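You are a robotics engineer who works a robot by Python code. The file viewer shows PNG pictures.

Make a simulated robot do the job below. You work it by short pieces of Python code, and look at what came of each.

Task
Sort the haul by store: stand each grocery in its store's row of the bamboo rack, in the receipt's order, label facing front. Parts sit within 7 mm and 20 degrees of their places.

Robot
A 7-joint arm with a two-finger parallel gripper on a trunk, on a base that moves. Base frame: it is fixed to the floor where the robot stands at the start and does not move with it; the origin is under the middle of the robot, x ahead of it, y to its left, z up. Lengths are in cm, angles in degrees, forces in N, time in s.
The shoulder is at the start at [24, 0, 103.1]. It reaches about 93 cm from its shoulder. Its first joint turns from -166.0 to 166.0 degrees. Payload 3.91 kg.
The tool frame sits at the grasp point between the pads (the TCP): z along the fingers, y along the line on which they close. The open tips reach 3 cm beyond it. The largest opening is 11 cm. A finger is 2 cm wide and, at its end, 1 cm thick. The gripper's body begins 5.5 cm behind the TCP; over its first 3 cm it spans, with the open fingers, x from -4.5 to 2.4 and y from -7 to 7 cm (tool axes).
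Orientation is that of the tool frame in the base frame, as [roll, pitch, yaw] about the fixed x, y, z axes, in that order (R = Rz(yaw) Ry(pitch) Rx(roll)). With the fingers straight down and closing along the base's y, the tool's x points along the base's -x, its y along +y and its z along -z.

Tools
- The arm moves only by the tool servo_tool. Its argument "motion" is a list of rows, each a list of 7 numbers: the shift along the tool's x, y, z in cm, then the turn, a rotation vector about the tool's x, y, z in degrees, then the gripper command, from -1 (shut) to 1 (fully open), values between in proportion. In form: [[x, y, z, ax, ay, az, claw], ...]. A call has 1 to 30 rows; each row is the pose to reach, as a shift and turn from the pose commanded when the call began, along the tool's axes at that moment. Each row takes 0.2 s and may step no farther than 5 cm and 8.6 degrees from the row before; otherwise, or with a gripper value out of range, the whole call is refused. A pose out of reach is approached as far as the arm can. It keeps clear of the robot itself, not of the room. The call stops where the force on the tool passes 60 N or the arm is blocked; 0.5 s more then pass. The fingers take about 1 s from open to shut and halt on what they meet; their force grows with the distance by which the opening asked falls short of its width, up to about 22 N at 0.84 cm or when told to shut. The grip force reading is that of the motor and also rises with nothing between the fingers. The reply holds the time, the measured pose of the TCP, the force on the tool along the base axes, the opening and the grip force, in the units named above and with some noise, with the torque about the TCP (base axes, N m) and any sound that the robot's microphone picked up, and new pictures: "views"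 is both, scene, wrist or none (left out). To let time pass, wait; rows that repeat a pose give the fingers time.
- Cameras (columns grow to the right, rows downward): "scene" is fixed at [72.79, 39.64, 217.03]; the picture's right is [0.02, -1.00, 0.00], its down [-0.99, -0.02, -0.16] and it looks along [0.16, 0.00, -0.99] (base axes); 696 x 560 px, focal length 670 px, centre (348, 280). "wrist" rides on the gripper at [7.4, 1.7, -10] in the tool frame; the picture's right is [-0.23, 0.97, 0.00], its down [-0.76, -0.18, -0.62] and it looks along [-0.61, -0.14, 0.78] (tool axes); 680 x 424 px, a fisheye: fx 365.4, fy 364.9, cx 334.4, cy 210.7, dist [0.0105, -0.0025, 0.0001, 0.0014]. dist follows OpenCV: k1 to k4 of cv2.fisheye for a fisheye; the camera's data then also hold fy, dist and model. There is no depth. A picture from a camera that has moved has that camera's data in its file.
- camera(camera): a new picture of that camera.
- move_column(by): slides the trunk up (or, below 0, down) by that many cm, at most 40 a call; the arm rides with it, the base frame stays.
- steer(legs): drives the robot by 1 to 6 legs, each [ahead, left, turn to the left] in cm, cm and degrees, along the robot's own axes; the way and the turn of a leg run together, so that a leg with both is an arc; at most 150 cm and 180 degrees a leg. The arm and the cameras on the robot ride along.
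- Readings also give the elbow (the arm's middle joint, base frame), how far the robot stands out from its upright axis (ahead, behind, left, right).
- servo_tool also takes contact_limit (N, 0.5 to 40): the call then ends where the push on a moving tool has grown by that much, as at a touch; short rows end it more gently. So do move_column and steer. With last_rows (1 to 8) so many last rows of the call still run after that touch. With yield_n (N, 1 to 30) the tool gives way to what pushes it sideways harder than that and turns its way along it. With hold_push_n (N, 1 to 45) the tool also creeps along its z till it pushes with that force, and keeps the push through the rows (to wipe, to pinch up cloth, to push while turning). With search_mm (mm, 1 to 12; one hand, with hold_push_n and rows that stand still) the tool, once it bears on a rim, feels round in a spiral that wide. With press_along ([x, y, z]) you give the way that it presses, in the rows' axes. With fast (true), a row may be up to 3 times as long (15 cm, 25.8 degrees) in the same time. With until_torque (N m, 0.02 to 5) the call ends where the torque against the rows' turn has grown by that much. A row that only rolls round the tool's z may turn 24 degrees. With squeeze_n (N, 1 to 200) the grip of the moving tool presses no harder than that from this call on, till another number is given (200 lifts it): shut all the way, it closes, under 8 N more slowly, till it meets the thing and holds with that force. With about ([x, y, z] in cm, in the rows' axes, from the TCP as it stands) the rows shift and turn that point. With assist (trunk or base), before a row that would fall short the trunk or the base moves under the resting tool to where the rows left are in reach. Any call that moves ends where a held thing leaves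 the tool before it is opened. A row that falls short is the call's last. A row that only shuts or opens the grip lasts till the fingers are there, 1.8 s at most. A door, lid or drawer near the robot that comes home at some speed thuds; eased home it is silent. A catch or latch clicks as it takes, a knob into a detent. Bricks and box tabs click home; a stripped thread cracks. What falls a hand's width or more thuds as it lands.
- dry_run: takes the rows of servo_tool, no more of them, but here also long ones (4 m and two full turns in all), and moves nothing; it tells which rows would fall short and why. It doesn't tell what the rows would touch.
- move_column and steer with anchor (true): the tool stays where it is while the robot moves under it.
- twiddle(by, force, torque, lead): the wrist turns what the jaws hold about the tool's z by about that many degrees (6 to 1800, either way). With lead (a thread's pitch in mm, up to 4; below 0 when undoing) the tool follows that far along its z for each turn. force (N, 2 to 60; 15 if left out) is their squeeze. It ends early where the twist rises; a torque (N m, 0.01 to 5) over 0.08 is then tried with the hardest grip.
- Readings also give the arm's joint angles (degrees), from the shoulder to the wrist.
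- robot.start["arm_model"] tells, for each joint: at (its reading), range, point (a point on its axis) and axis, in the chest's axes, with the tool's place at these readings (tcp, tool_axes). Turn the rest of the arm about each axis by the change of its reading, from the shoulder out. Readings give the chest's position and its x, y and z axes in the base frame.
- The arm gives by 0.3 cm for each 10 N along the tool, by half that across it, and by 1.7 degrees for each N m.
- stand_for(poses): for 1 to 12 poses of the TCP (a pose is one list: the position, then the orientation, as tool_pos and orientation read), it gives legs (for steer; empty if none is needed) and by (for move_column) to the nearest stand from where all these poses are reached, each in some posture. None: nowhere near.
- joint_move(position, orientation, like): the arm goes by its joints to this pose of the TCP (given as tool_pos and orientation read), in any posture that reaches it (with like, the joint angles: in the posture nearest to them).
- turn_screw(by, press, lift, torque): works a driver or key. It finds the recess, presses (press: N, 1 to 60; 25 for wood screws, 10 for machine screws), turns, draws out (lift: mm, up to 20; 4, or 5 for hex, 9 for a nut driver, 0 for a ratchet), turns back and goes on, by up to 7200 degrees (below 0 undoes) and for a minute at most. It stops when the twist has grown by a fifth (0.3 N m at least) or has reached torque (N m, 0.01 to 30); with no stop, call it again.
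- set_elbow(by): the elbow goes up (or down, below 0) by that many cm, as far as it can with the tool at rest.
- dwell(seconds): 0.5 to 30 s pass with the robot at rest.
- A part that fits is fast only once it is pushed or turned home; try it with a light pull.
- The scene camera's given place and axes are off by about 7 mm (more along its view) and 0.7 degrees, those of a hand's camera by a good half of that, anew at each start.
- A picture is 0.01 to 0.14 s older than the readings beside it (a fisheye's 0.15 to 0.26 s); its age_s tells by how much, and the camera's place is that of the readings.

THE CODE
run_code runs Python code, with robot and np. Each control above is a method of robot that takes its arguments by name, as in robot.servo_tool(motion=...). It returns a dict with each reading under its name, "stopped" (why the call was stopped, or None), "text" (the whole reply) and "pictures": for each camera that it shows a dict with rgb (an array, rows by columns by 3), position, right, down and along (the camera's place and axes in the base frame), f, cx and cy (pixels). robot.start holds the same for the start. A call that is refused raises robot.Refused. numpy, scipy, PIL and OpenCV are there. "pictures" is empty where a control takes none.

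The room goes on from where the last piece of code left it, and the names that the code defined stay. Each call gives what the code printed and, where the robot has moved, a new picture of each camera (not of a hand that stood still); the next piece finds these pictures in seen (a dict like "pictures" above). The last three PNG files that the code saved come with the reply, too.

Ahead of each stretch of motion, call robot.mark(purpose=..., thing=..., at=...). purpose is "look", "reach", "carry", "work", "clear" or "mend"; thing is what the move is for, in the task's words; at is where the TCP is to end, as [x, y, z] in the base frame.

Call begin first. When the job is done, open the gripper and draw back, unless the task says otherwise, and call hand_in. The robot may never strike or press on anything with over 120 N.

Request:
begin()

```text
The code runs in /workdir/runs/start0.
t: 0.0
tool_pos: [47.55, -34.37, 109.71]
orientation: [-180.0, 0.0, -180.0]
contact_force: [-0.7, 1.1, -0.3]
torque: [-0.01, 0.0, 0.01]
grip_width: 11.03
grip_force: 0.0
joint angles: [111.9, 108.0, -61.8, 104.5, 116.1, -110.9, 2.1]
elbow: [14.2, -32.71, 115.95]
trunk travel left (down, up): [-54.6, 13.6]
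robot x, y, heading: [0.26, 0.19, 0.4]
stands out: [52.0, 34.0, 34.0, 41.4]
chest position: [14.06, -0.03, 103.2]
chest axes: [[1.0, 0.0, 0.0], [0.0, 1.0, 0.0], [0.0, 0.0, 1.0]]
at 0 s; pictures: scene, wrist
```

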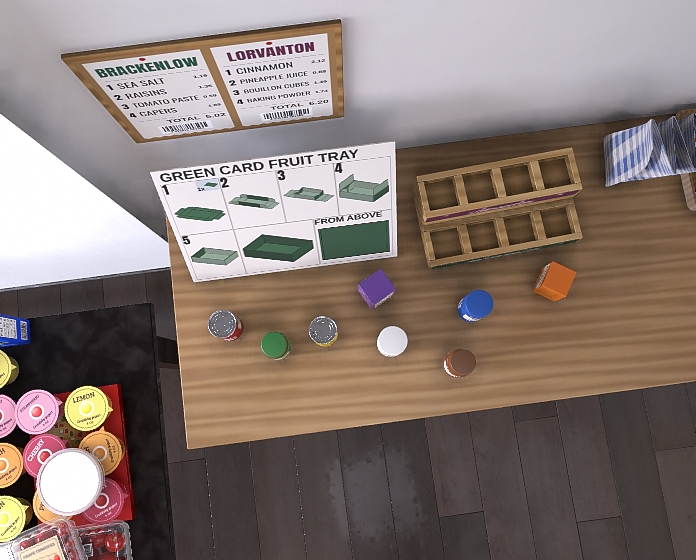

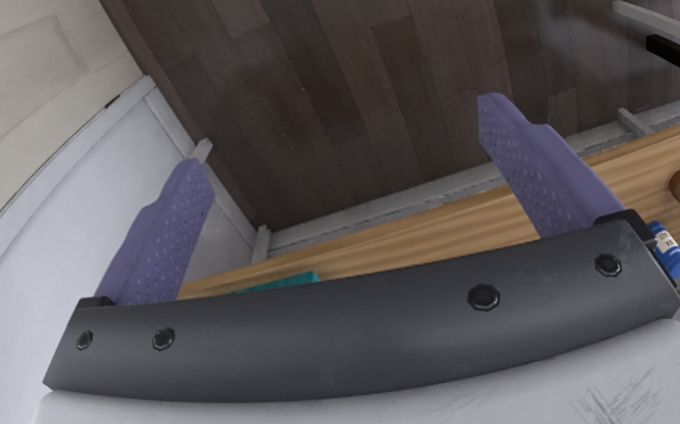

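```python
from PIL import Image
import cv2, json
S=robot.start
print(S.keys())
for k,v in S.items():
    if k not in('pictures','text'): print(k,v)
for n,p in S['pictures'].items():
    print(n,{k:v for k,v in p.items() if k!='rgb'})
sc=S['pictures']['scene']
im=Image.fromarray(sc['rgb'])
im.crop((50,0,370,160)).resize((1280,640),Image.LANCZOS).save('a.png')
im.crop((190,250,430,390)).resize((1440,840),Image.LANCZOS).save('b.png')
im.crop((390,130,630,390)).resize((1200,1300),Image.LANCZOS).save('c.png')
```

```text
dict_keys(['stopped', 'text', 't', 'tool_pos', 'orientation', 'contact_force', 'torque', 'grip_width', 'grip_force', 'joint angles', 'elbow', 'trunk travel left (down, up)', 'robot x, y, heading', 'stands out', 'chest position', 'chest axes', 'pictures', 'arm_model'])
stopped None
t 0.0
tool_pos [47.55, -34.37, 109.71]
orientation [-180.0, 0.0, -180.0]
contact_force [-0.7, 1.1, -0.3]
torque [-0.01, 0.0, 0.01]
grip_width 11.03
grip_force 0.0
joint angles [111.9, 108.0, -61.8, 104.5, 116.1, -110.9, 2.1]
elbow [14.2, -32.71, 115.95]
trunk travel left (down, up) [-54.6, 13.6]
robot x, y, heading [0.26, 0.19, 0.4]
stands out [52.0, 34.0, 34.0, 41.4]
chest position [14.06, -0.03, 103.2]
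chest axes [[1.0, 0.0, 0.0], [0.0, 1.0, 0.0], [0.0, 0.0, 1.0]]
arm_model {'at': [111.87, 108.0, -61.83, 104.51, 116.13, -110.89, 2.13], 'range': [[-164.0, 164.0], [-66.0, 124.0], [-147.0, 147.0], [2.0, 147.0], [-164.0, 164.0], [-115.0, 115.0], [-172.0, 172.0]], 'point': [[10.0, 0.0, 10.0], [10.0, 0.0, 0.0], [6.17, -9.53, 3.34], [0.32, -32.46, 12.71], [10.64, -35.24, 18.28], [33.49, -34.4, 27.02], [33.49, -34.41, 20.02]], 'axis': [[0.0, 0.0, -1.0], [-0.928, 0.3725, 0.0], [-0.3543, -0.8826, 0.309], [-0.3366, 0.4287, 0.8384], [0.9334, 0.0344, 0.3572], [0.0367, -0.9993, 0.0003], [0.0007, -0.0003, -1.0]], 'slides': [False, False, False, False, False, False, False], 'tcp': [33.5, -34.41, 6.52], 'tool_axes': [[-1.0, 0.0004, -0.0007], [0.0004, 1.0, -0.0003], [0.0007, -0.0003, -1.0]]}
scene {'position': array([ 72.79,  39.64, 217.03]), 'right': array([ 0.0216, -0.9998,  0.    ]), 'down': array([-0.9862, -0.0213, -0.1644]), 'along': array([ 0.1644,  0.0036, -0.9864]), 'f': 670.0, 'cx': 348.0, 'cy': 280.0, 'age_s': 0.099}
wrist {'position': array([ 40.23, -32.68, 119.75]), 'right': array([ 2.268e-01,  9.739e-01, -4.000e-04]), 'down': array([ 0.7616, -0.1771,  0.6234]), 'along': array([ 0.607 , -0.1418, -0.782 ]), 'f': 365.4, 'cx': 334.4, 'cy': 210.7, 'fy': 364.9, 'dist': array([ 0.0105, -0.0025,  0.0001,  0.0014]), 'model': 'fisheye', 'age_s': 0.176}
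at 0 s; pictures: a.png, b.png, c.png
```

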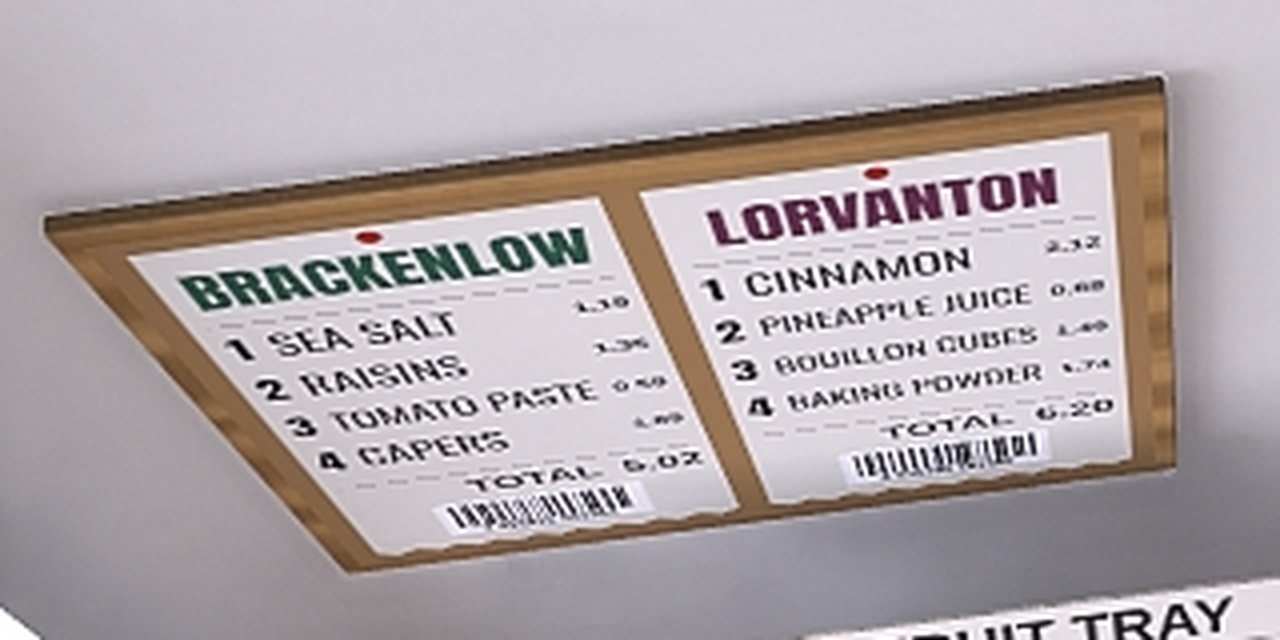

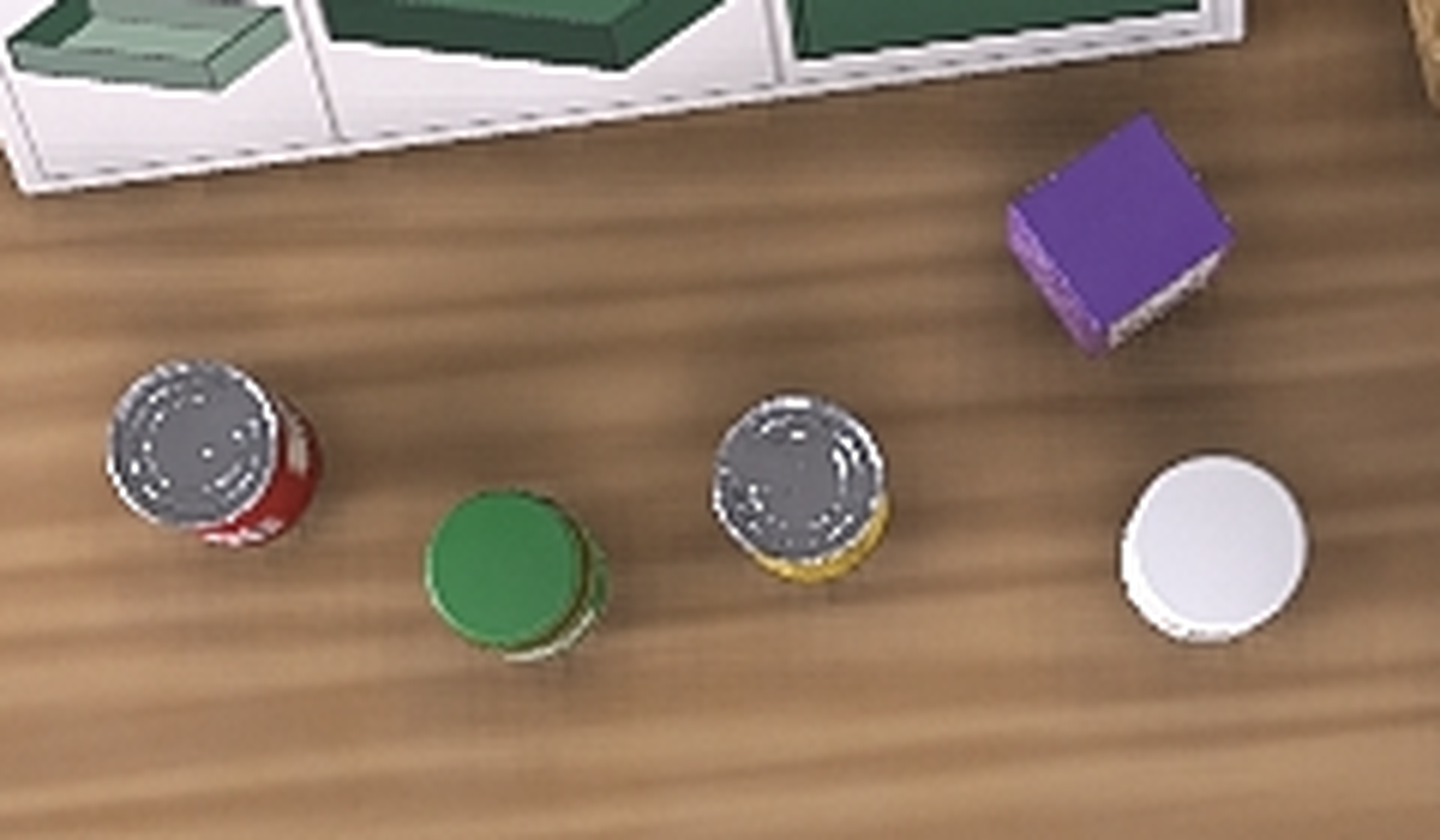

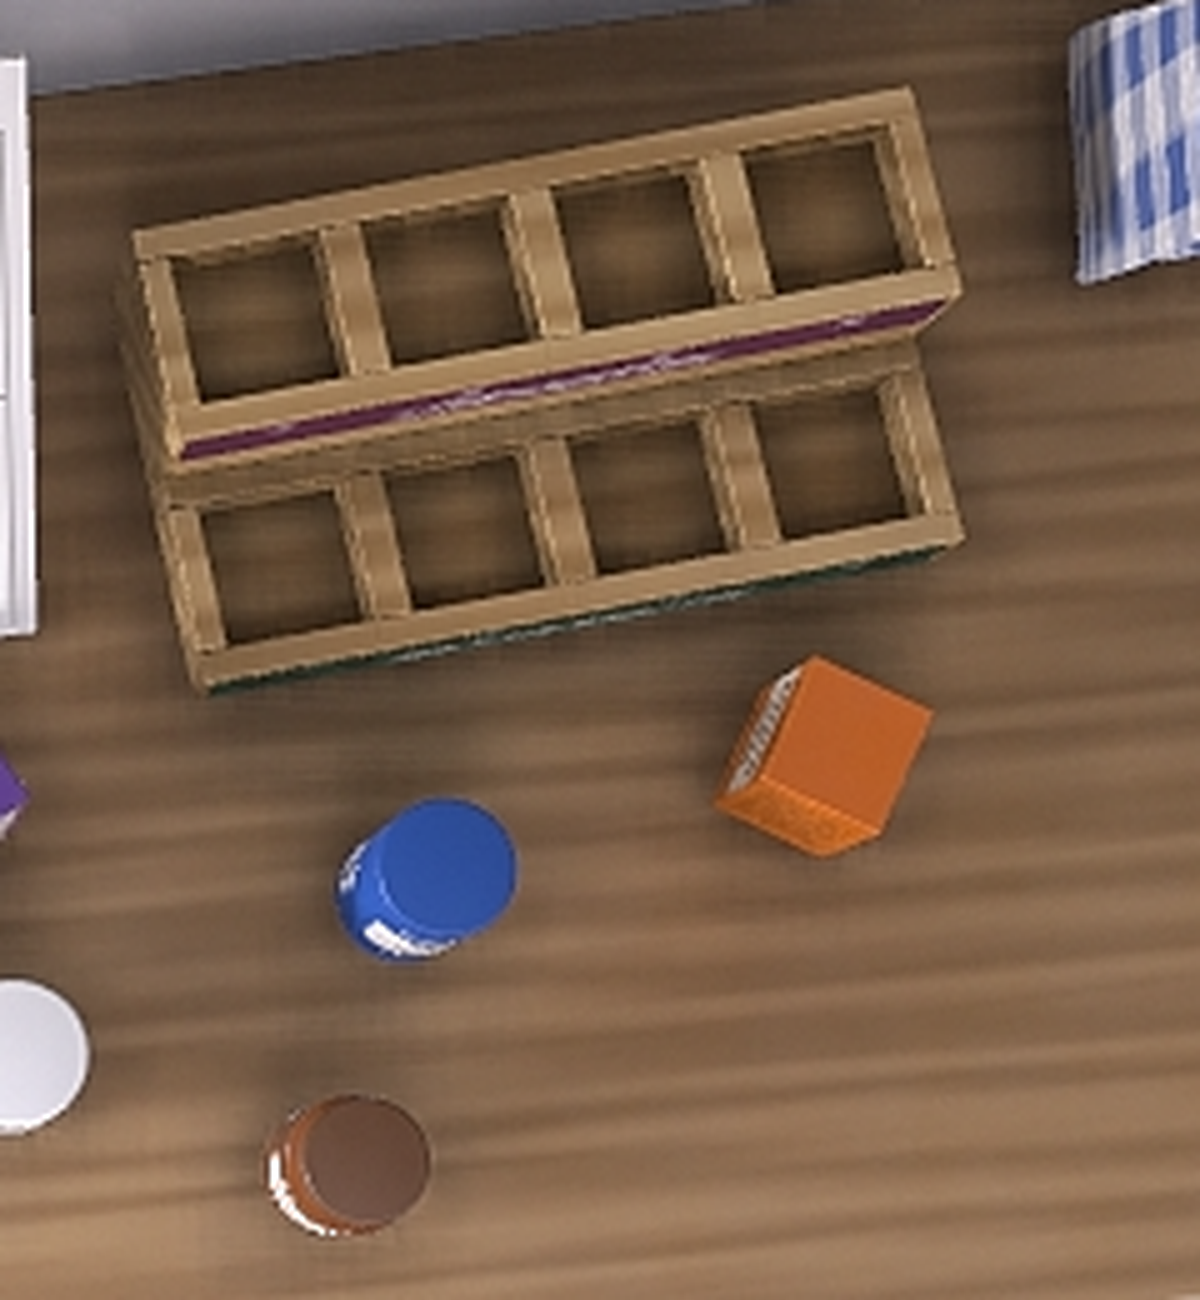

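```python
from scipy.spatial.transform import Rotation as Rot
np.set_printoptions(precision=2,suppress=True,linewidth=150)
def ray(p,u,v):
    if p.get('model')=='fisheye':
        K=np.array([[p['f'],0,p['cx']],[0,p['fy'],p['cy']],[0,0,1]])
        x=(u-p['cx'])/p['f']; y=(v-p['cy'])/p['fy']; td=np.hypot(x,y); th=td; k=p['dist']
        for i in range(20):
            th=td/(1+k[0]*th**2+k[1]*th**4+k[2]*th**6+k[3]*th**8)
        s=np.sin(th)/max(td,1e-9)
        d=np.array(p['right'])*x*s+np.array(p['down'])*y*s+np.array(p['along'])*np.cos(th)
    else:
        d=np.array(p['right'])*(u-p['cx'])/p['f']+np.array(p['down'])*(v-p['cy'])/p['f']+np.array(p['along'])
    return np.array(p['position'],float),d/np.linalg.norm(d)
def proj(p,P):
    P=np.atleast_2d(np.array(P,float))-np.array(p['position'])
    x=P@p['right'];y=P@p['down'];z=P@p['along']
    if p.get('model')=='fisheye':
        r=np.hypot(x,y);th=np.arctan2(r,z);k=p['dist']
        td=th*(1+k[0]*th**2+k[1]*th**4+k[2]*th**6+k[3]*th**8)
        s=td/np.maximum(r,1e-9)
        return np.stack([p['cx']+p['f']*x*s,p['cy']+p['fy']*y*s],-1)
    return np.stack([p['cx']+p['f']*x/z,p['cy']+p['f']*y/z],-1)
def onz(p,u,v,z):
    o,d=ray(p,u,v);return o+d*(z-o[2])/d[2]
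def tri(rs):
    A=np.zeros((3,3));b=np.zeros(3)
    for o,d in rs:
        M=np.eye(3)-np.outer(d,d);A+=M;b+=M@o
    X=np.linalg.solve(A,b)
    return X,[round(float(np.linalg.norm(np.cross(X-o,d))),2) for o,d in rs]
def avgcam(name,n=8):
    ps=[robot.camera(camera=name)['pictures'][name] for i in range(n)]
    p=dict(ps[-1]);p['rgb']=np.mean([q['rgb'].astype(float) for q in ps],0).round().astype(np.uint8)
    for k in('position','right','down','along'): p[k]=np.mean([q[k] for q in ps],0)
    return p
def crop(p,box,s,fn,rot=False):
    im=Image.fromarray(p['rgb'] if isinstance(p,dict) else p).crop(box).resize(((box[2]-box[0])*s,(box[3]-box[1])*s),Image.BICUBIC)
    if rot: im=im.rotate(180)
    im.save(fn)
sc0=avgcam('scene');w0=avgcam('wrist')
r=robot.camera(camera='scene');print(r['text'])
crop(w0,(560,120,680,320),6,'a.png')
crop(sc0,(0,0,696,560),2,'b.png')
print(tri([ray(sc0,470,317),ray(w0,664,244)]))
for z in (70,75,80,85,90):
    print(z,onz(sc0,187,448,z),onz(sc0,695,383,z),onz(w0,585,157,z),onz(w0,190,281,z))
```

```text
taken
(array([87.16, 16.56, 86.83]), [0.66, 0.66])
70 [60.19 73.77 70.  ] [ 76.27 -35.57  70.  ] [76.98  5.72 70.  ] [ 91.07 -77.52  70.  ]
75 [60.62 72.6  75.  ] [ 76.16 -33.01  75.  ] [73.29  1.86 75.  ] [ 85.96 -73.01  75.  ]
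80 [61.05 71.44 80.  ] [ 76.04 -30.45  80.  ] [69.59 -2.   80.  ] [ 80.85 -68.5   80.  ]
85 [61.47 70.28 85.  ] [ 75.92 -27.89  85.  ] [65.9  -5.86 85.  ] [ 75.74 -64.    85.  ]
90 [61.9  69.12 90.  ] [ 75.8  -25.34  90.  ] [62.21 -9.72 90.  ] [ 70.63 -59.49  90.  ]
at 0 s; pictures: a.png, b.png
```

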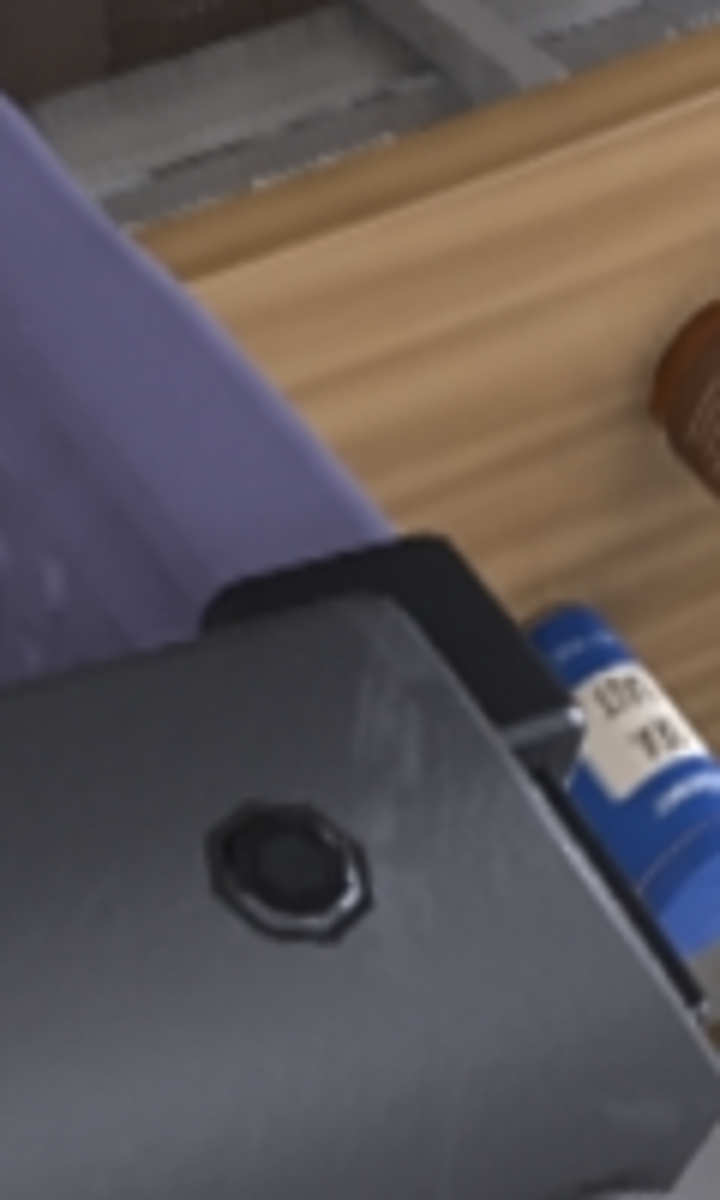

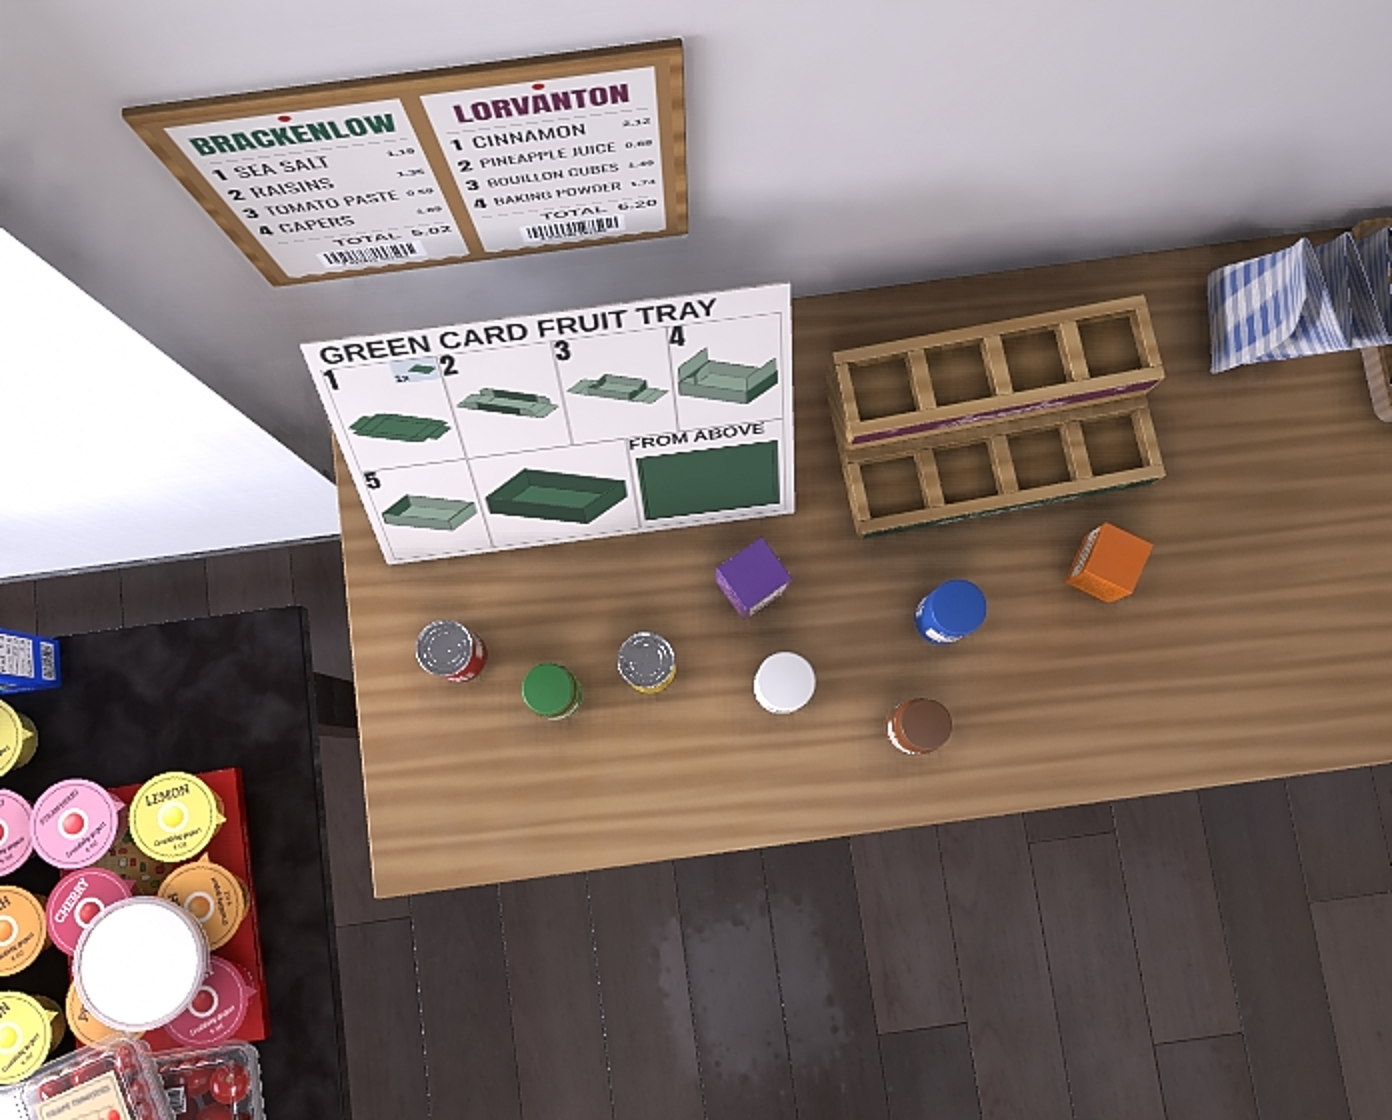

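```python
for z in (77,78,79,80,81,82):
    a=onz(sc0,187.5,448.5,z);b=onz(sc0,695,381.5,z);c=onz(w0,592,167,z);d=onz(w0,679,135.5,z)
    n=np.array([-(b-a)[1],(b-a)[0],0]);n/=np.linalg.norm(n)
    print(z,n,(c-a)@n,(d-a)@n, a@n)
px=dict(tomato=(222,323.7),capers=(274.3,344.5),pine=(322.8,329.3),raisins=(376.3,286),baking=(392.5,340),salt=(478,303),cinn=(462.5,362),bouillon=(559,279))
for k,v in px.items(): print(k,onz(sc0,*v,88))
for v in [(441,195),(556,172)]: print(onz(sc0,*v,88))
for v in [(446,242),(557,221)]: print(onz(sc0,*v,82))
poses=[[111,-2,98,180,0,191],[111,-2,110,180,0,191],[107,21,110,180,0,191],[85,64,86,180,0,180],[78,17,86,180,0,150],[78,17,105,180,0,150],[94,-1,86,180,0,70]]
print(robot.stand_for(poses=poses)['text'])
```

```text
77 [0.99 0.15 0.  ] 2.7578295467714042 2.47674677801522 70.77460447663387
78 [0.99 0.15 0.  ] 1.8031606354550394 1.5286529022253184 70.82546365076583
79 [0.99 0.15 0.  ] 0.8484917241386914 0.5805590264354289 70.87632282489776
80 [0.99 0.15 0.  ] -0.10617718717765909 -0.367534849354474 70.92718199902968
81 [0.99 0.15 0.  ] -1.0608460984940111 -1.3156287251443646 70.97804117316163
82 [0.99 0.15 0.  ] -2.015515009810359 -2.2637226009342397 71.02890034729356
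tomato [85.21 64.26 88.  ]
capers [81.43 54.   88.  ]
pine [84.55 44.76 88.  ]
raisins [93.23 34.57 88.  ]
baking [82.78 31.3  88.  ]
salt [90.31 14.78 88.  ]
cinn [78.87 17.86 88.  ]
bouillon [95.38 -1.08 88.  ]
[111.88  21.94  88.  ]
[117.16  -1.14  88.  ]
[103.68  20.09  82.  ]
[108.63  -2.93  82.  ]
legs: [[30.0, 0.0, 0.0], [0.0, 0.0, 15.0]]
by: 10.0
at 0 s; pictures: scene, wrist
```

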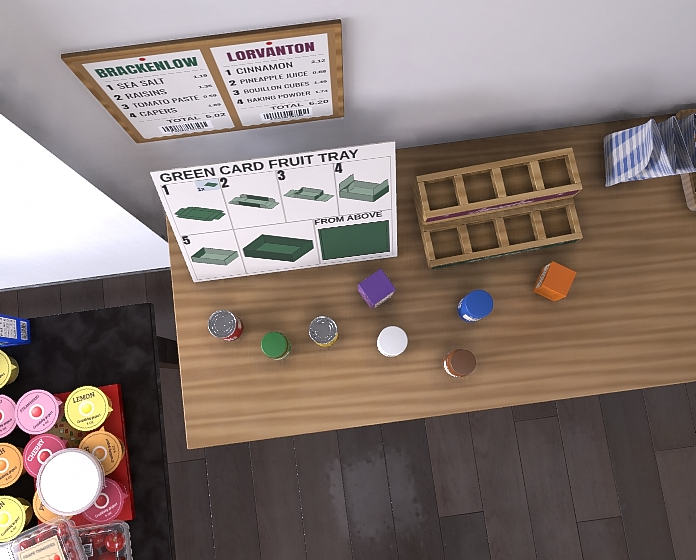

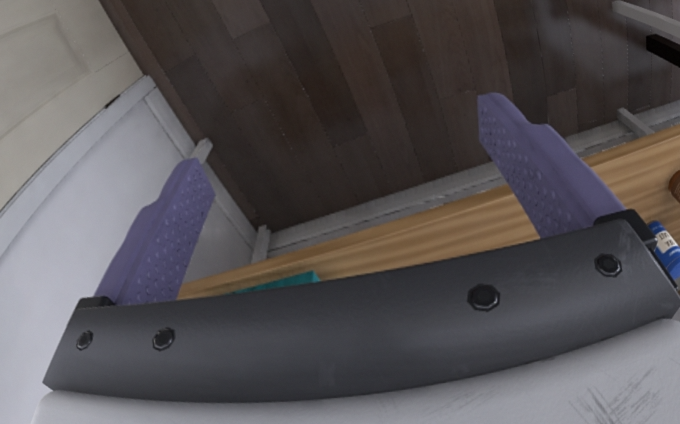

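```python
def brief(r):
    print({k:r[k] for k in ('stopped','t','tool_pos','orientation','contact_force','torque','grip_width','grip_force','joint angles','elbow') if k in r})
robot.mark(purpose='reach',thing='groceries on the table',at=[81.6,-18.6,119.7])
r=robot.move_column(by=10);brief(r)
r=robot.steer(legs=[[30.3,6.3,8.4]]);print(r['text'])
W=[]  # wrist views
def snap(tag):
    p=avgcam('wrist',5);p['tag']=tag;W.append(p);return p
p=snap('afterdrive')
crop(p,(0,0,680,424),2,'a.png',True)
```

```text
{'stopped': None, 't': 1.8, 'tool_pos': [47.48, -34.41, 119.52], 'orientation': [-180.0, 0.0, 179.9], 'contact_force': [-0.1, 0.1, 0.7], 'torque': [-0.04, -0.03, 0.0], 'grip_width': 11.03, 'grip_force': 0.1, 'joint angles': [111.9, 107.7, -61.9, 104.7, 115.9, -110.9, 2.2], 'elbow': [14.15, -32.65, 125.85]}
t: 4.1
tool_pos: [81.6, -18.16, 119.56]
orientation: [-180.0, 0.0, -171.3]
contact_force: [0.1, 1.1, -0.4]
torque: [-0.04, 0.01, 0.02]
grip_width: 11.03
grip_force: 0.1
joint angles: [111.9, 107.8, -61.8, 104.7, 116.0, -110.9, 2.2]
elbow: [48.55, -21.54, 125.52]
trunk travel left (down, up): [-64.7, 3.5]
robot x, y, heading: [29.09, 8.34, 8.8]
stands out: [52.0, 34.0, 34.0, 41.4]
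chest position: [43.24, 10.65, 113.3]
chest axes: [[0.9882, 0.1531, -0.0003], [-0.1531, 0.9882, -0.0001], [0.0003, 0.0001, 1.0]]
at 4 s; pictures: scene, wrist, a.png
```

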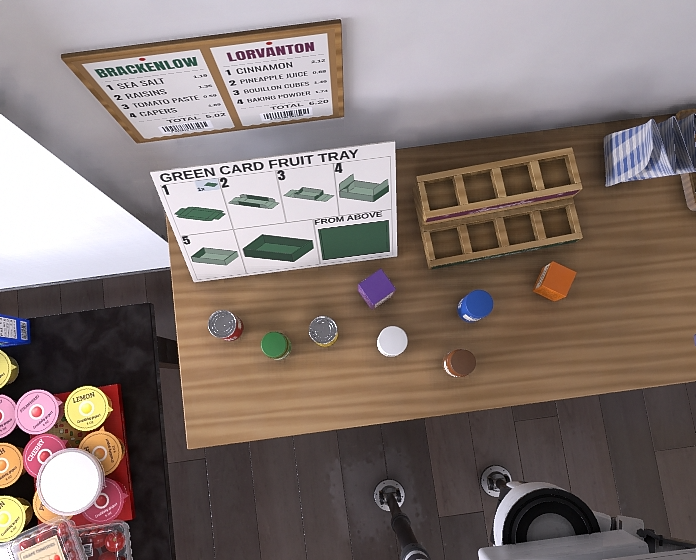

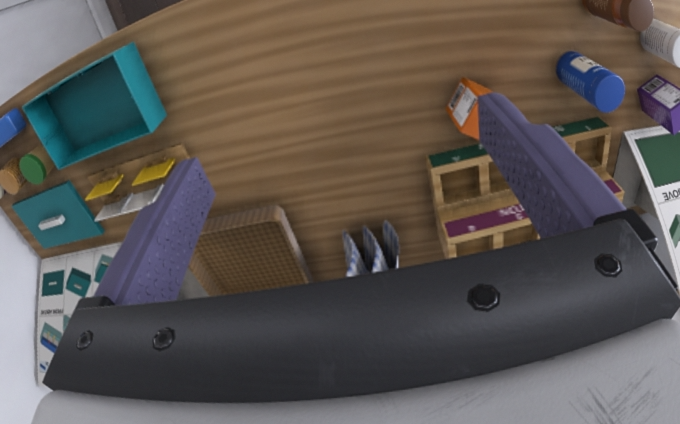

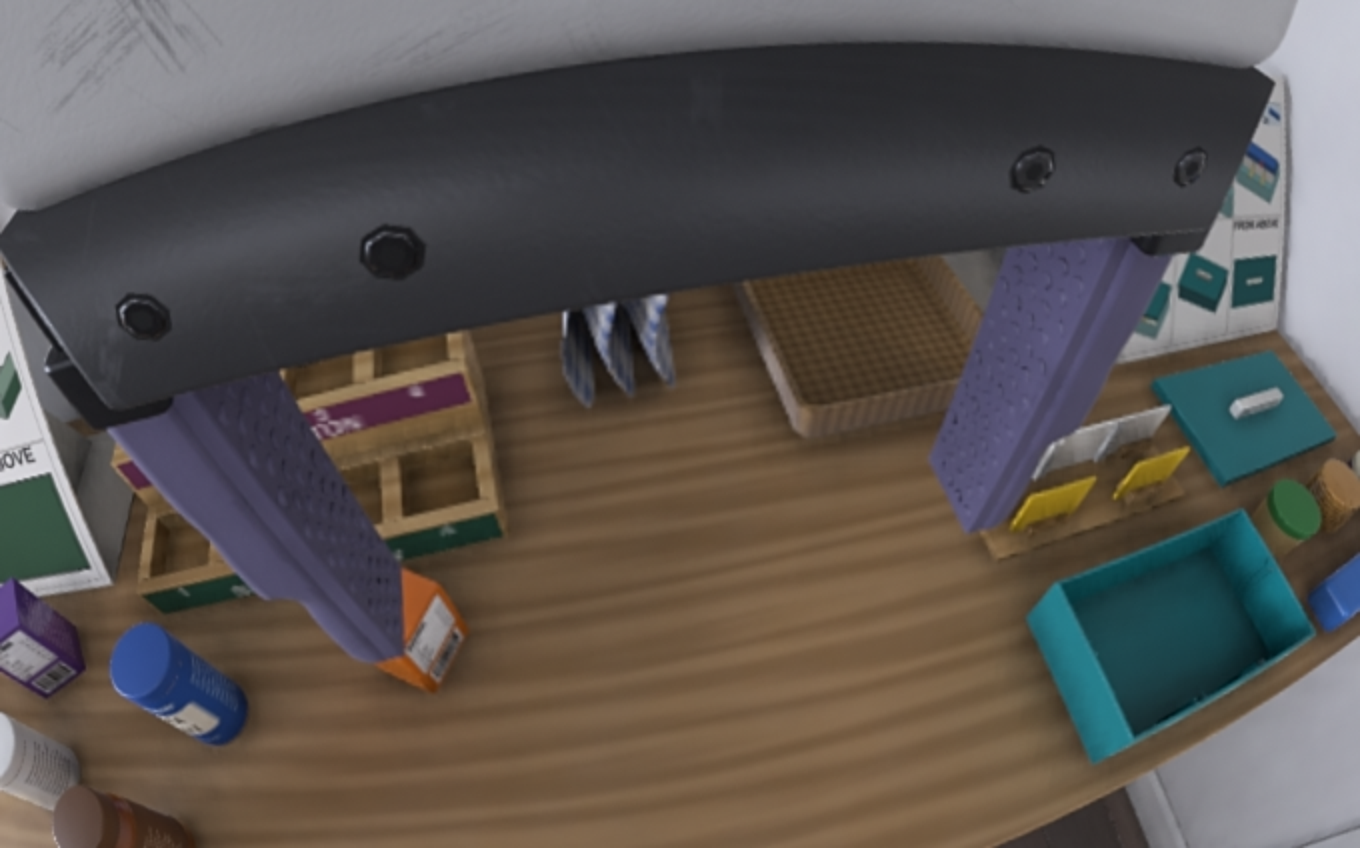

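```python
def grid(p,box,s,fn,step=10,pts=None,lines=None):
    im=np.array(Image.fromarray(p['rgb']).crop(box).resize(((box[2]-box[0])*s,(box[3]-box[1])*s),Image.BICUBIC))
    T=lambda q:(int(round(((q[0]-box[0]+.5)*s-.5)*16)),int(round(((q[1]-box[1]+.5)*s-.5)*16)))
    if step:
        for u in range((box[0]//step+1)*step,box[2],step):
            x=int((u-box[0]+.5)*s);cv2.line(im,(x,0),(x,8),(255,255,0),1);cv2.putText(im,str(u),(x-12,20),0,.4,(255,255,0),1)
            for v in range((box[1]//step+1)*step,box[3],step):
                cv2.circle(im,(x,int((v-box[1]+.5)*s)),1,(0,255,255),-1)
        for v in range((box[1]//step+1)*step,box[3],step):
            y=int((v-box[1]+.5)*s);cv2.putText(im,str(v),(0,y+4),0,.4,(255,255,0),1)
    if lines is not None:
        for L in lines:
            L=np.array(L,float)
            L=np.concatenate([np.linspace(L[i],L[i+1],8) for i in range(len(L)-1)])
            q=proj(p,L)
            for i in range(len(q)-1): cv2.line(im,T(q[i]),T(q[i+1]),(0,255,0),1,cv2.LINE_AA,4)
    if pts is not None:
        for q in proj(p,pts): cv2.circle(im,T(q),48,(255,0,0),1,cv2.LINE_AA,4)
    Image.fromarray(im).save(fn)
grid(W[0],(410,30,680,280),5,'a.png')
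grid(sc0,(405,140,595,275),8,'b.png')
```

```text
at 4 s; pictures: a.png, b.png
```

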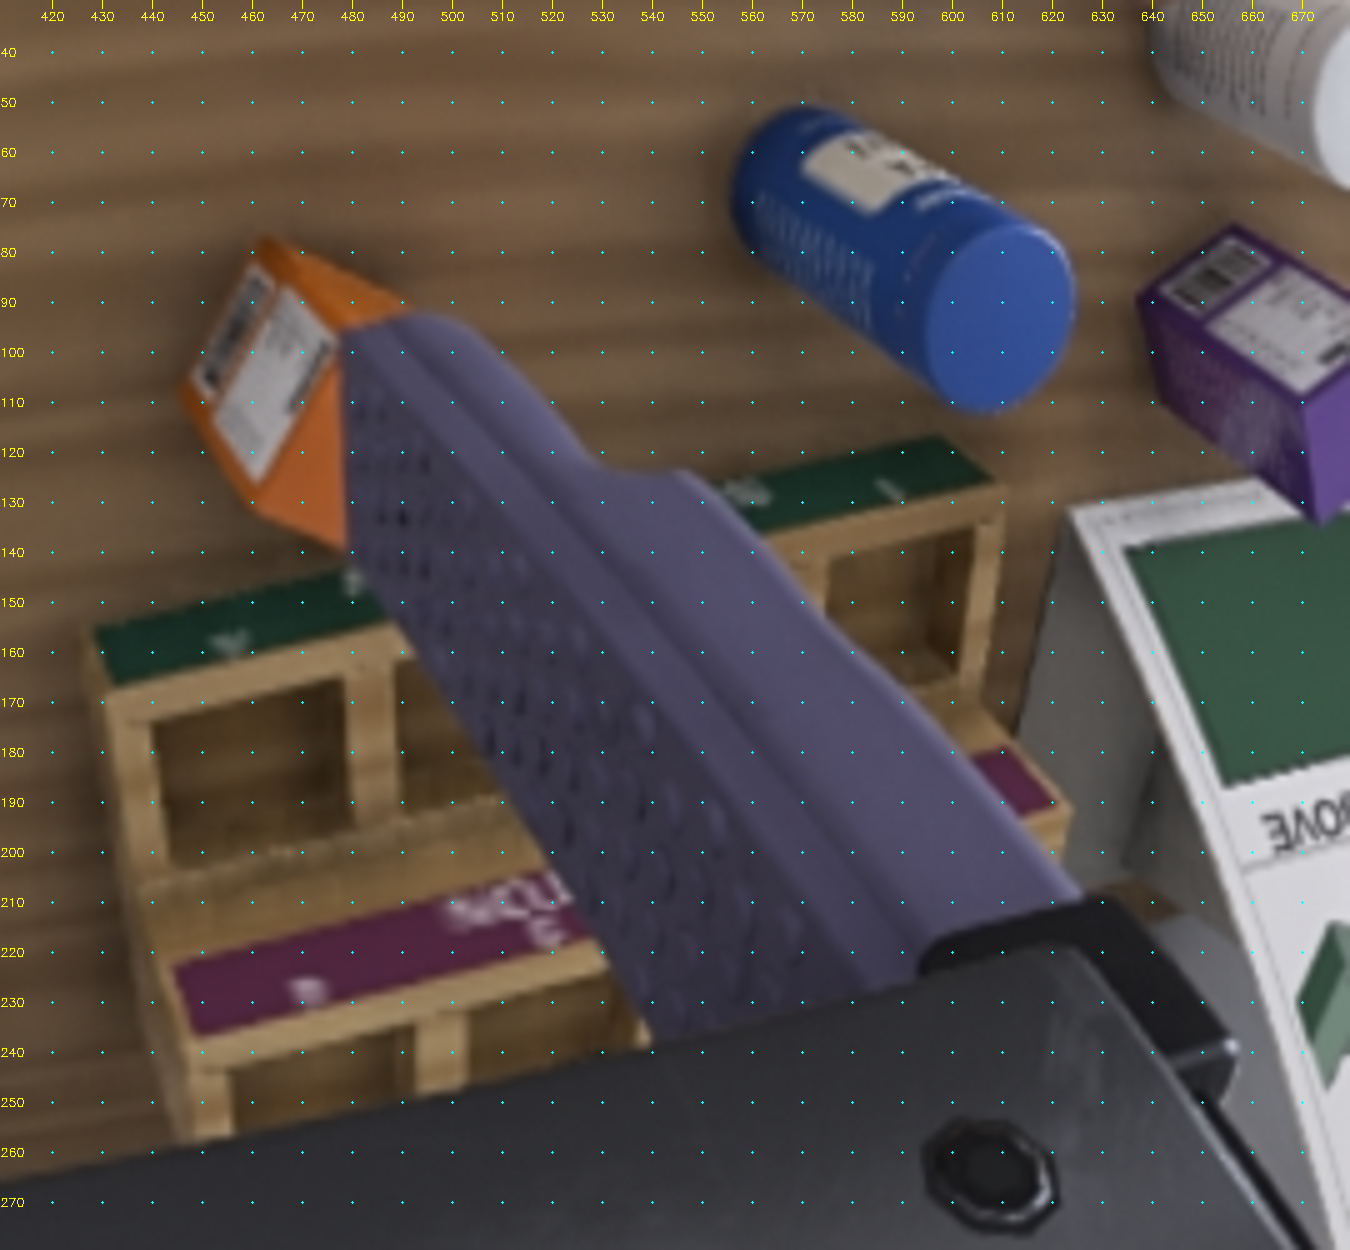

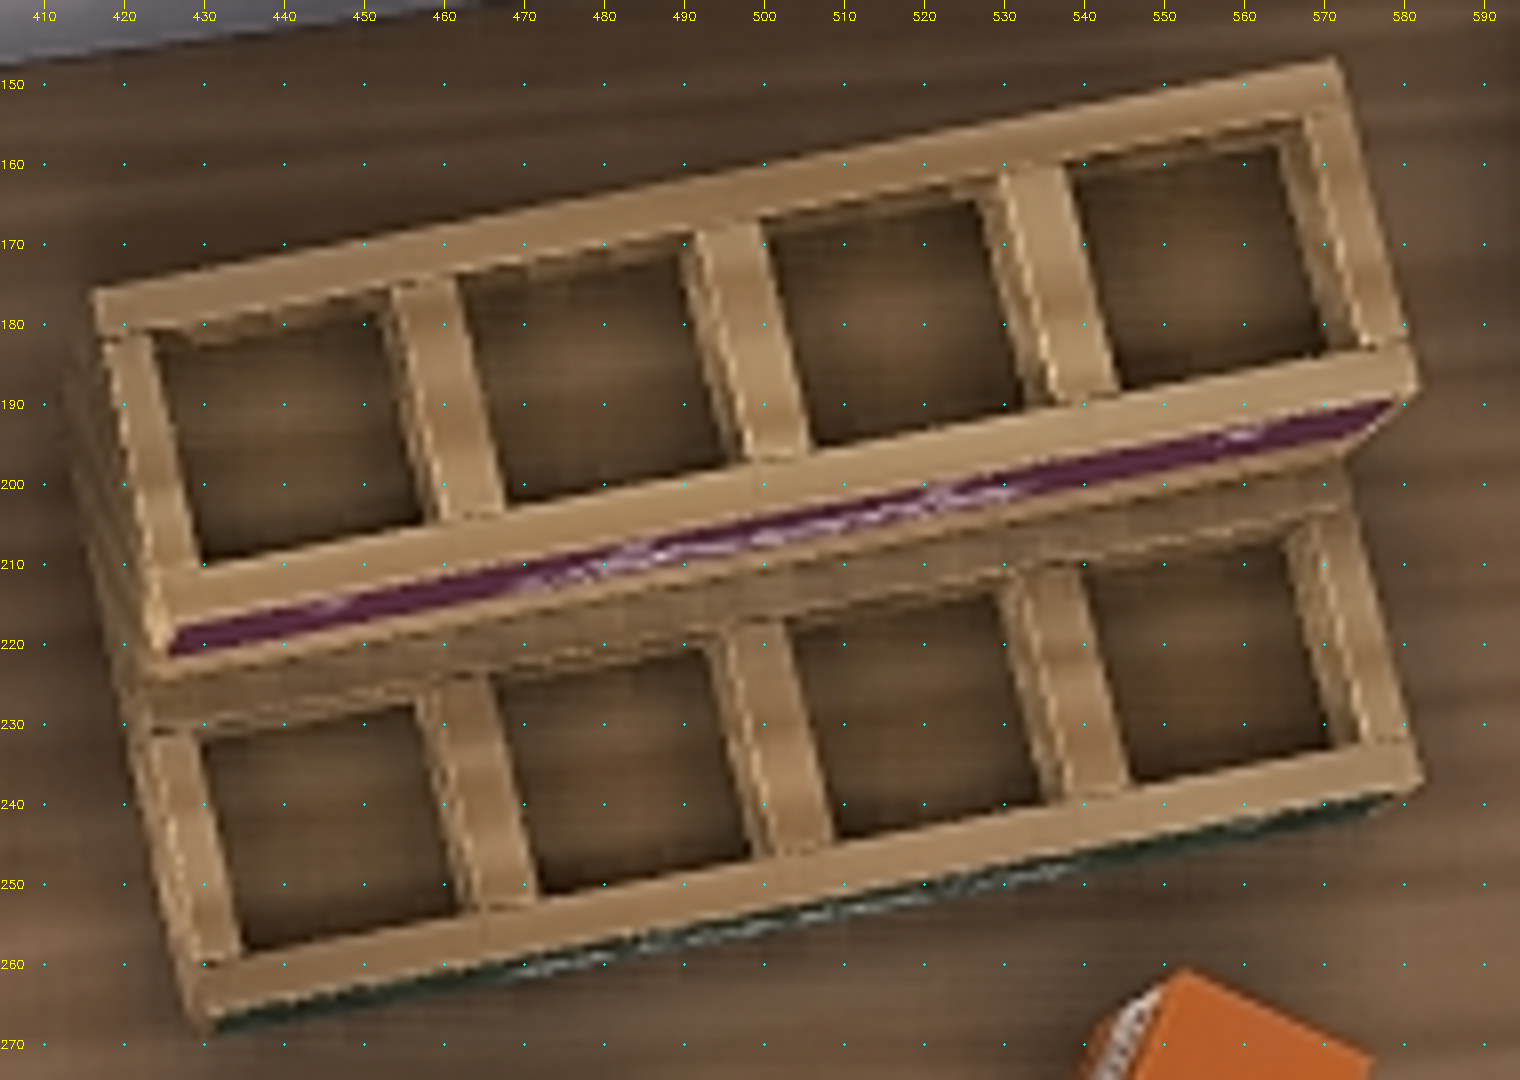

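```python
w=W[0]
for n,a,b in [('front right top',(582.5,237.5),(430,167)),('back right top',(582,188.5),(446.5,238)),('front left top',(428,266.5),(611,125.5)),('back left top',(422.5,218),(624,190.5)),('salt top',(478,303),(609.5,93.5)),('bou TR',(576.5,272.3),(461,132))]:
    print(n,*tri([ray(sc0,*a),ray(w,*b)]))
print(onz(w,463,77,80),onz(sc0,555.5,301,80))
print(onz(w,426.5,155,80))

def Rdown(yaw,tilt=0):
    # yaw: direction of tool x (camera side) in base frame
    return Rot.from_euler('z',yaw,degrees=True)*Rot.from_euler('x',180,degrees=True)*Rot.from_euler('y',-tilt,degrees=True)
ST=dict(r=r,claw=1.0)
def cur():
    r=ST['r'];return np.array(r['tool_pos'],float),Rot.from_euler('xyz',r['orientation'],degrees=True)
def cyaw(ref=190):
    y=ST['r']['orientation'][2];return (y-ref+180)%360-180+ref
def claw(wd): return float(np.clip(wd/11*2-1,-1,1))
def rows_from(poses,p0,R0):
    out=[]
    for p,R,c in poses:
        out.append([float(x) for x in list(R0.inv().apply(np.array(p)-p0))+list((R0.inv()*R).as_rotvec(degrees=True))+[c]])
    return out
def plan(wps,v=3.6,wv=7.5,c_end=None,blend=3,c_frac=(0.0,0.8)):
    """wps: list of (x,y,z,yaw); corner-rounded, eased path at <= v cm and wv deg a row"""
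    p0,R0=cur();pts=[np.r_[p0,cyaw()]]+[np.array(w,float) for w in wps]
    sc=np.array([1/v,1/v,1/v,1/wv])
    dense=[pts[0]]
    for i in range(1,len(pts)):
        if i<len(pts)-1:
            a,b,c=pts[i-1],pts[i],pts[i+1]
            la=max(np.linalg.norm((b-a)[:3]),1e-6);lc=max(np.linalg.norm((c-b)[:3]),1e-6)
            A=b+(a-b)*min(blend/la,.5);C=b+(c-b)*min(blend/lc,.5)
            dense+=list(np.linspace(dense[-1],A,40))[1:]
            dense+=[(1-t)**2*A+2*t*(1-t)*b+t*t*C for t in np.linspace(0,1,20)[1:]]
        else: dense+=list(np.linspace(dense[-1],pts[i],40))[1:]
    D=np.array(dense);d=np.diff(D,axis=0)*sc
    s=np.r_[0,np.cumsum(np.maximum(np.linalg.norm(d[:,:3],axis=1),abs(d[:,3])))]
    L=s[-1];n=2
    while True:
        prof=np.minimum(1,np.minimum(np.arange(1,n+1),np.arange(n,0,-1))/2.5)
        if prof.sum()>=L:break
        n+=1
    ss=np.cumsum(prof)/prof.sum()*L
    Q=np.stack([np.interp(ss,s,D[:,k]) for k in range(4)],1)
    c0=ST['claw'];c1=c0 if c_end is None else c_end
    f=np.clip((np.arange(1,n+1)/n-c_frac[0])/(c_frac[1]-c_frac[0]),0,1)
    return [(q[:3],Rdown(q[3]),c0+(c1-c0)*ff) for q,ff in zip(Q,f)]
def run(poses,dry=False,**kw):
    p0,R0=cur()
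    if dry:
        ix=np.unique(np.linspace(0,len(poses)-1,min(30,len(poses))).round().astype(int))
        t=robot.dry_run(motion=rows_from([poses[i] for i in ix],p0,R0))['text'];print(len(poses),'rows:',t);return t
    for i in range(0,len(poses),30):
        ch=poses[i:i+30]
        r=robot.servo_tool(motion=rows_from(ch,p0,R0),**kw);ST['r']=r;ST['claw']=ch[-1][2]
        if r['stopped']: break
        p0,R0=np.array(ch[-1][0]),ch[-1][1]
    brief(r);return r
run(plan([(86,6,113,190)]),dry=True)
```

```text
front right top [103.52  -6.27  85.21] [1.09, 1.09]
back right top [111.97  -4.28  91.43] [0.96, 0.96]
front left top [96.55 24.57 85.62] [1.24, 1.24]
back left top [104.96  26.47  91.73] [1.16, 1.16]
salt top [88.51 15.96 92.73] [1.17, 1.17]
bou TR [95.6  -3.52 89.54] [0.98, 0.98]
[90.43 -0.31 80.  ] [92.16 -2.75 80.  ]
[103.42  -5.18  80.  ]
9 rows: every row is in reach
at 4 s; pictures: scene, wrist
```

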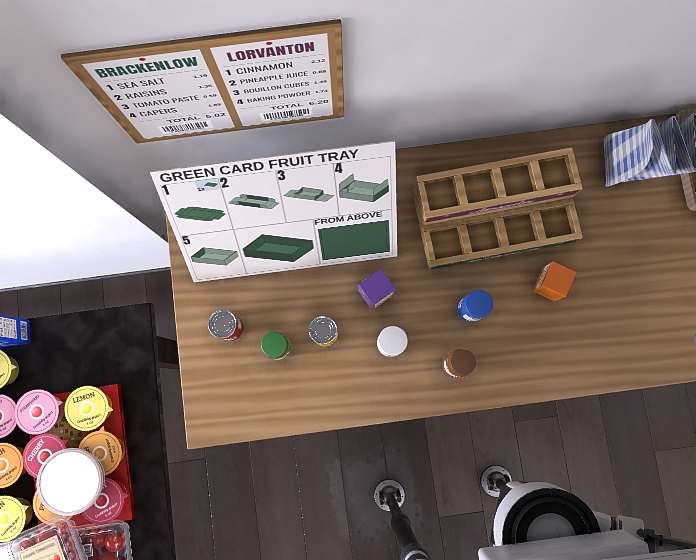

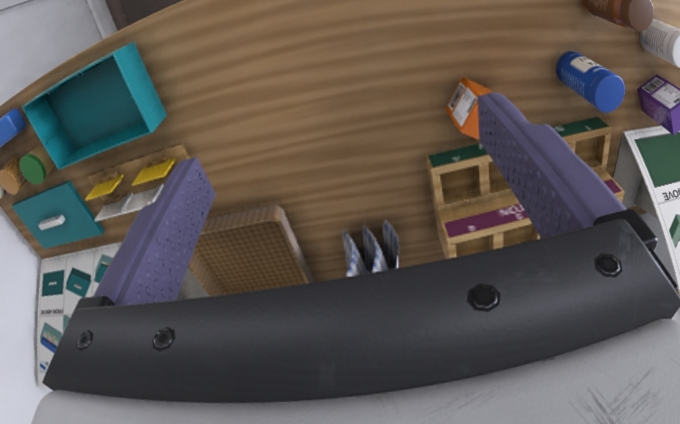

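```python
robot.mark(purpose='reach',thing='sea salt',at=[86.5,7,114])
r=run(plan([(86.5,7,114,190)]))
p=snap('way1')
grid(p,(140,0,540,290),4,'a.png',step=20)
crop(p,(0,0,680,424),2,'b.png',True)
sc1=avgcam('scene',4);sc1['r']=r
```

```text
{'stopped': None, 't': 6.4, 'tool_pos': [86.4, 7.1, 113.91], 'orientation': [-179.8, -0.1, -169.9], 'contact_force': [1.1, -0.1, -0.7], 'torque': [0.03, -0.01, 0.0], 'grip_width': 11.03, 'grip_force': 0.1, 'joint angles': [86.7, 110.3, -63.5, 124.4, 121.8, -98.7, 43.7], 'elbow': [63.31, -19.61, 127.31]}
at 6 s; pictures: scene, wrist, a.png, b.png
```

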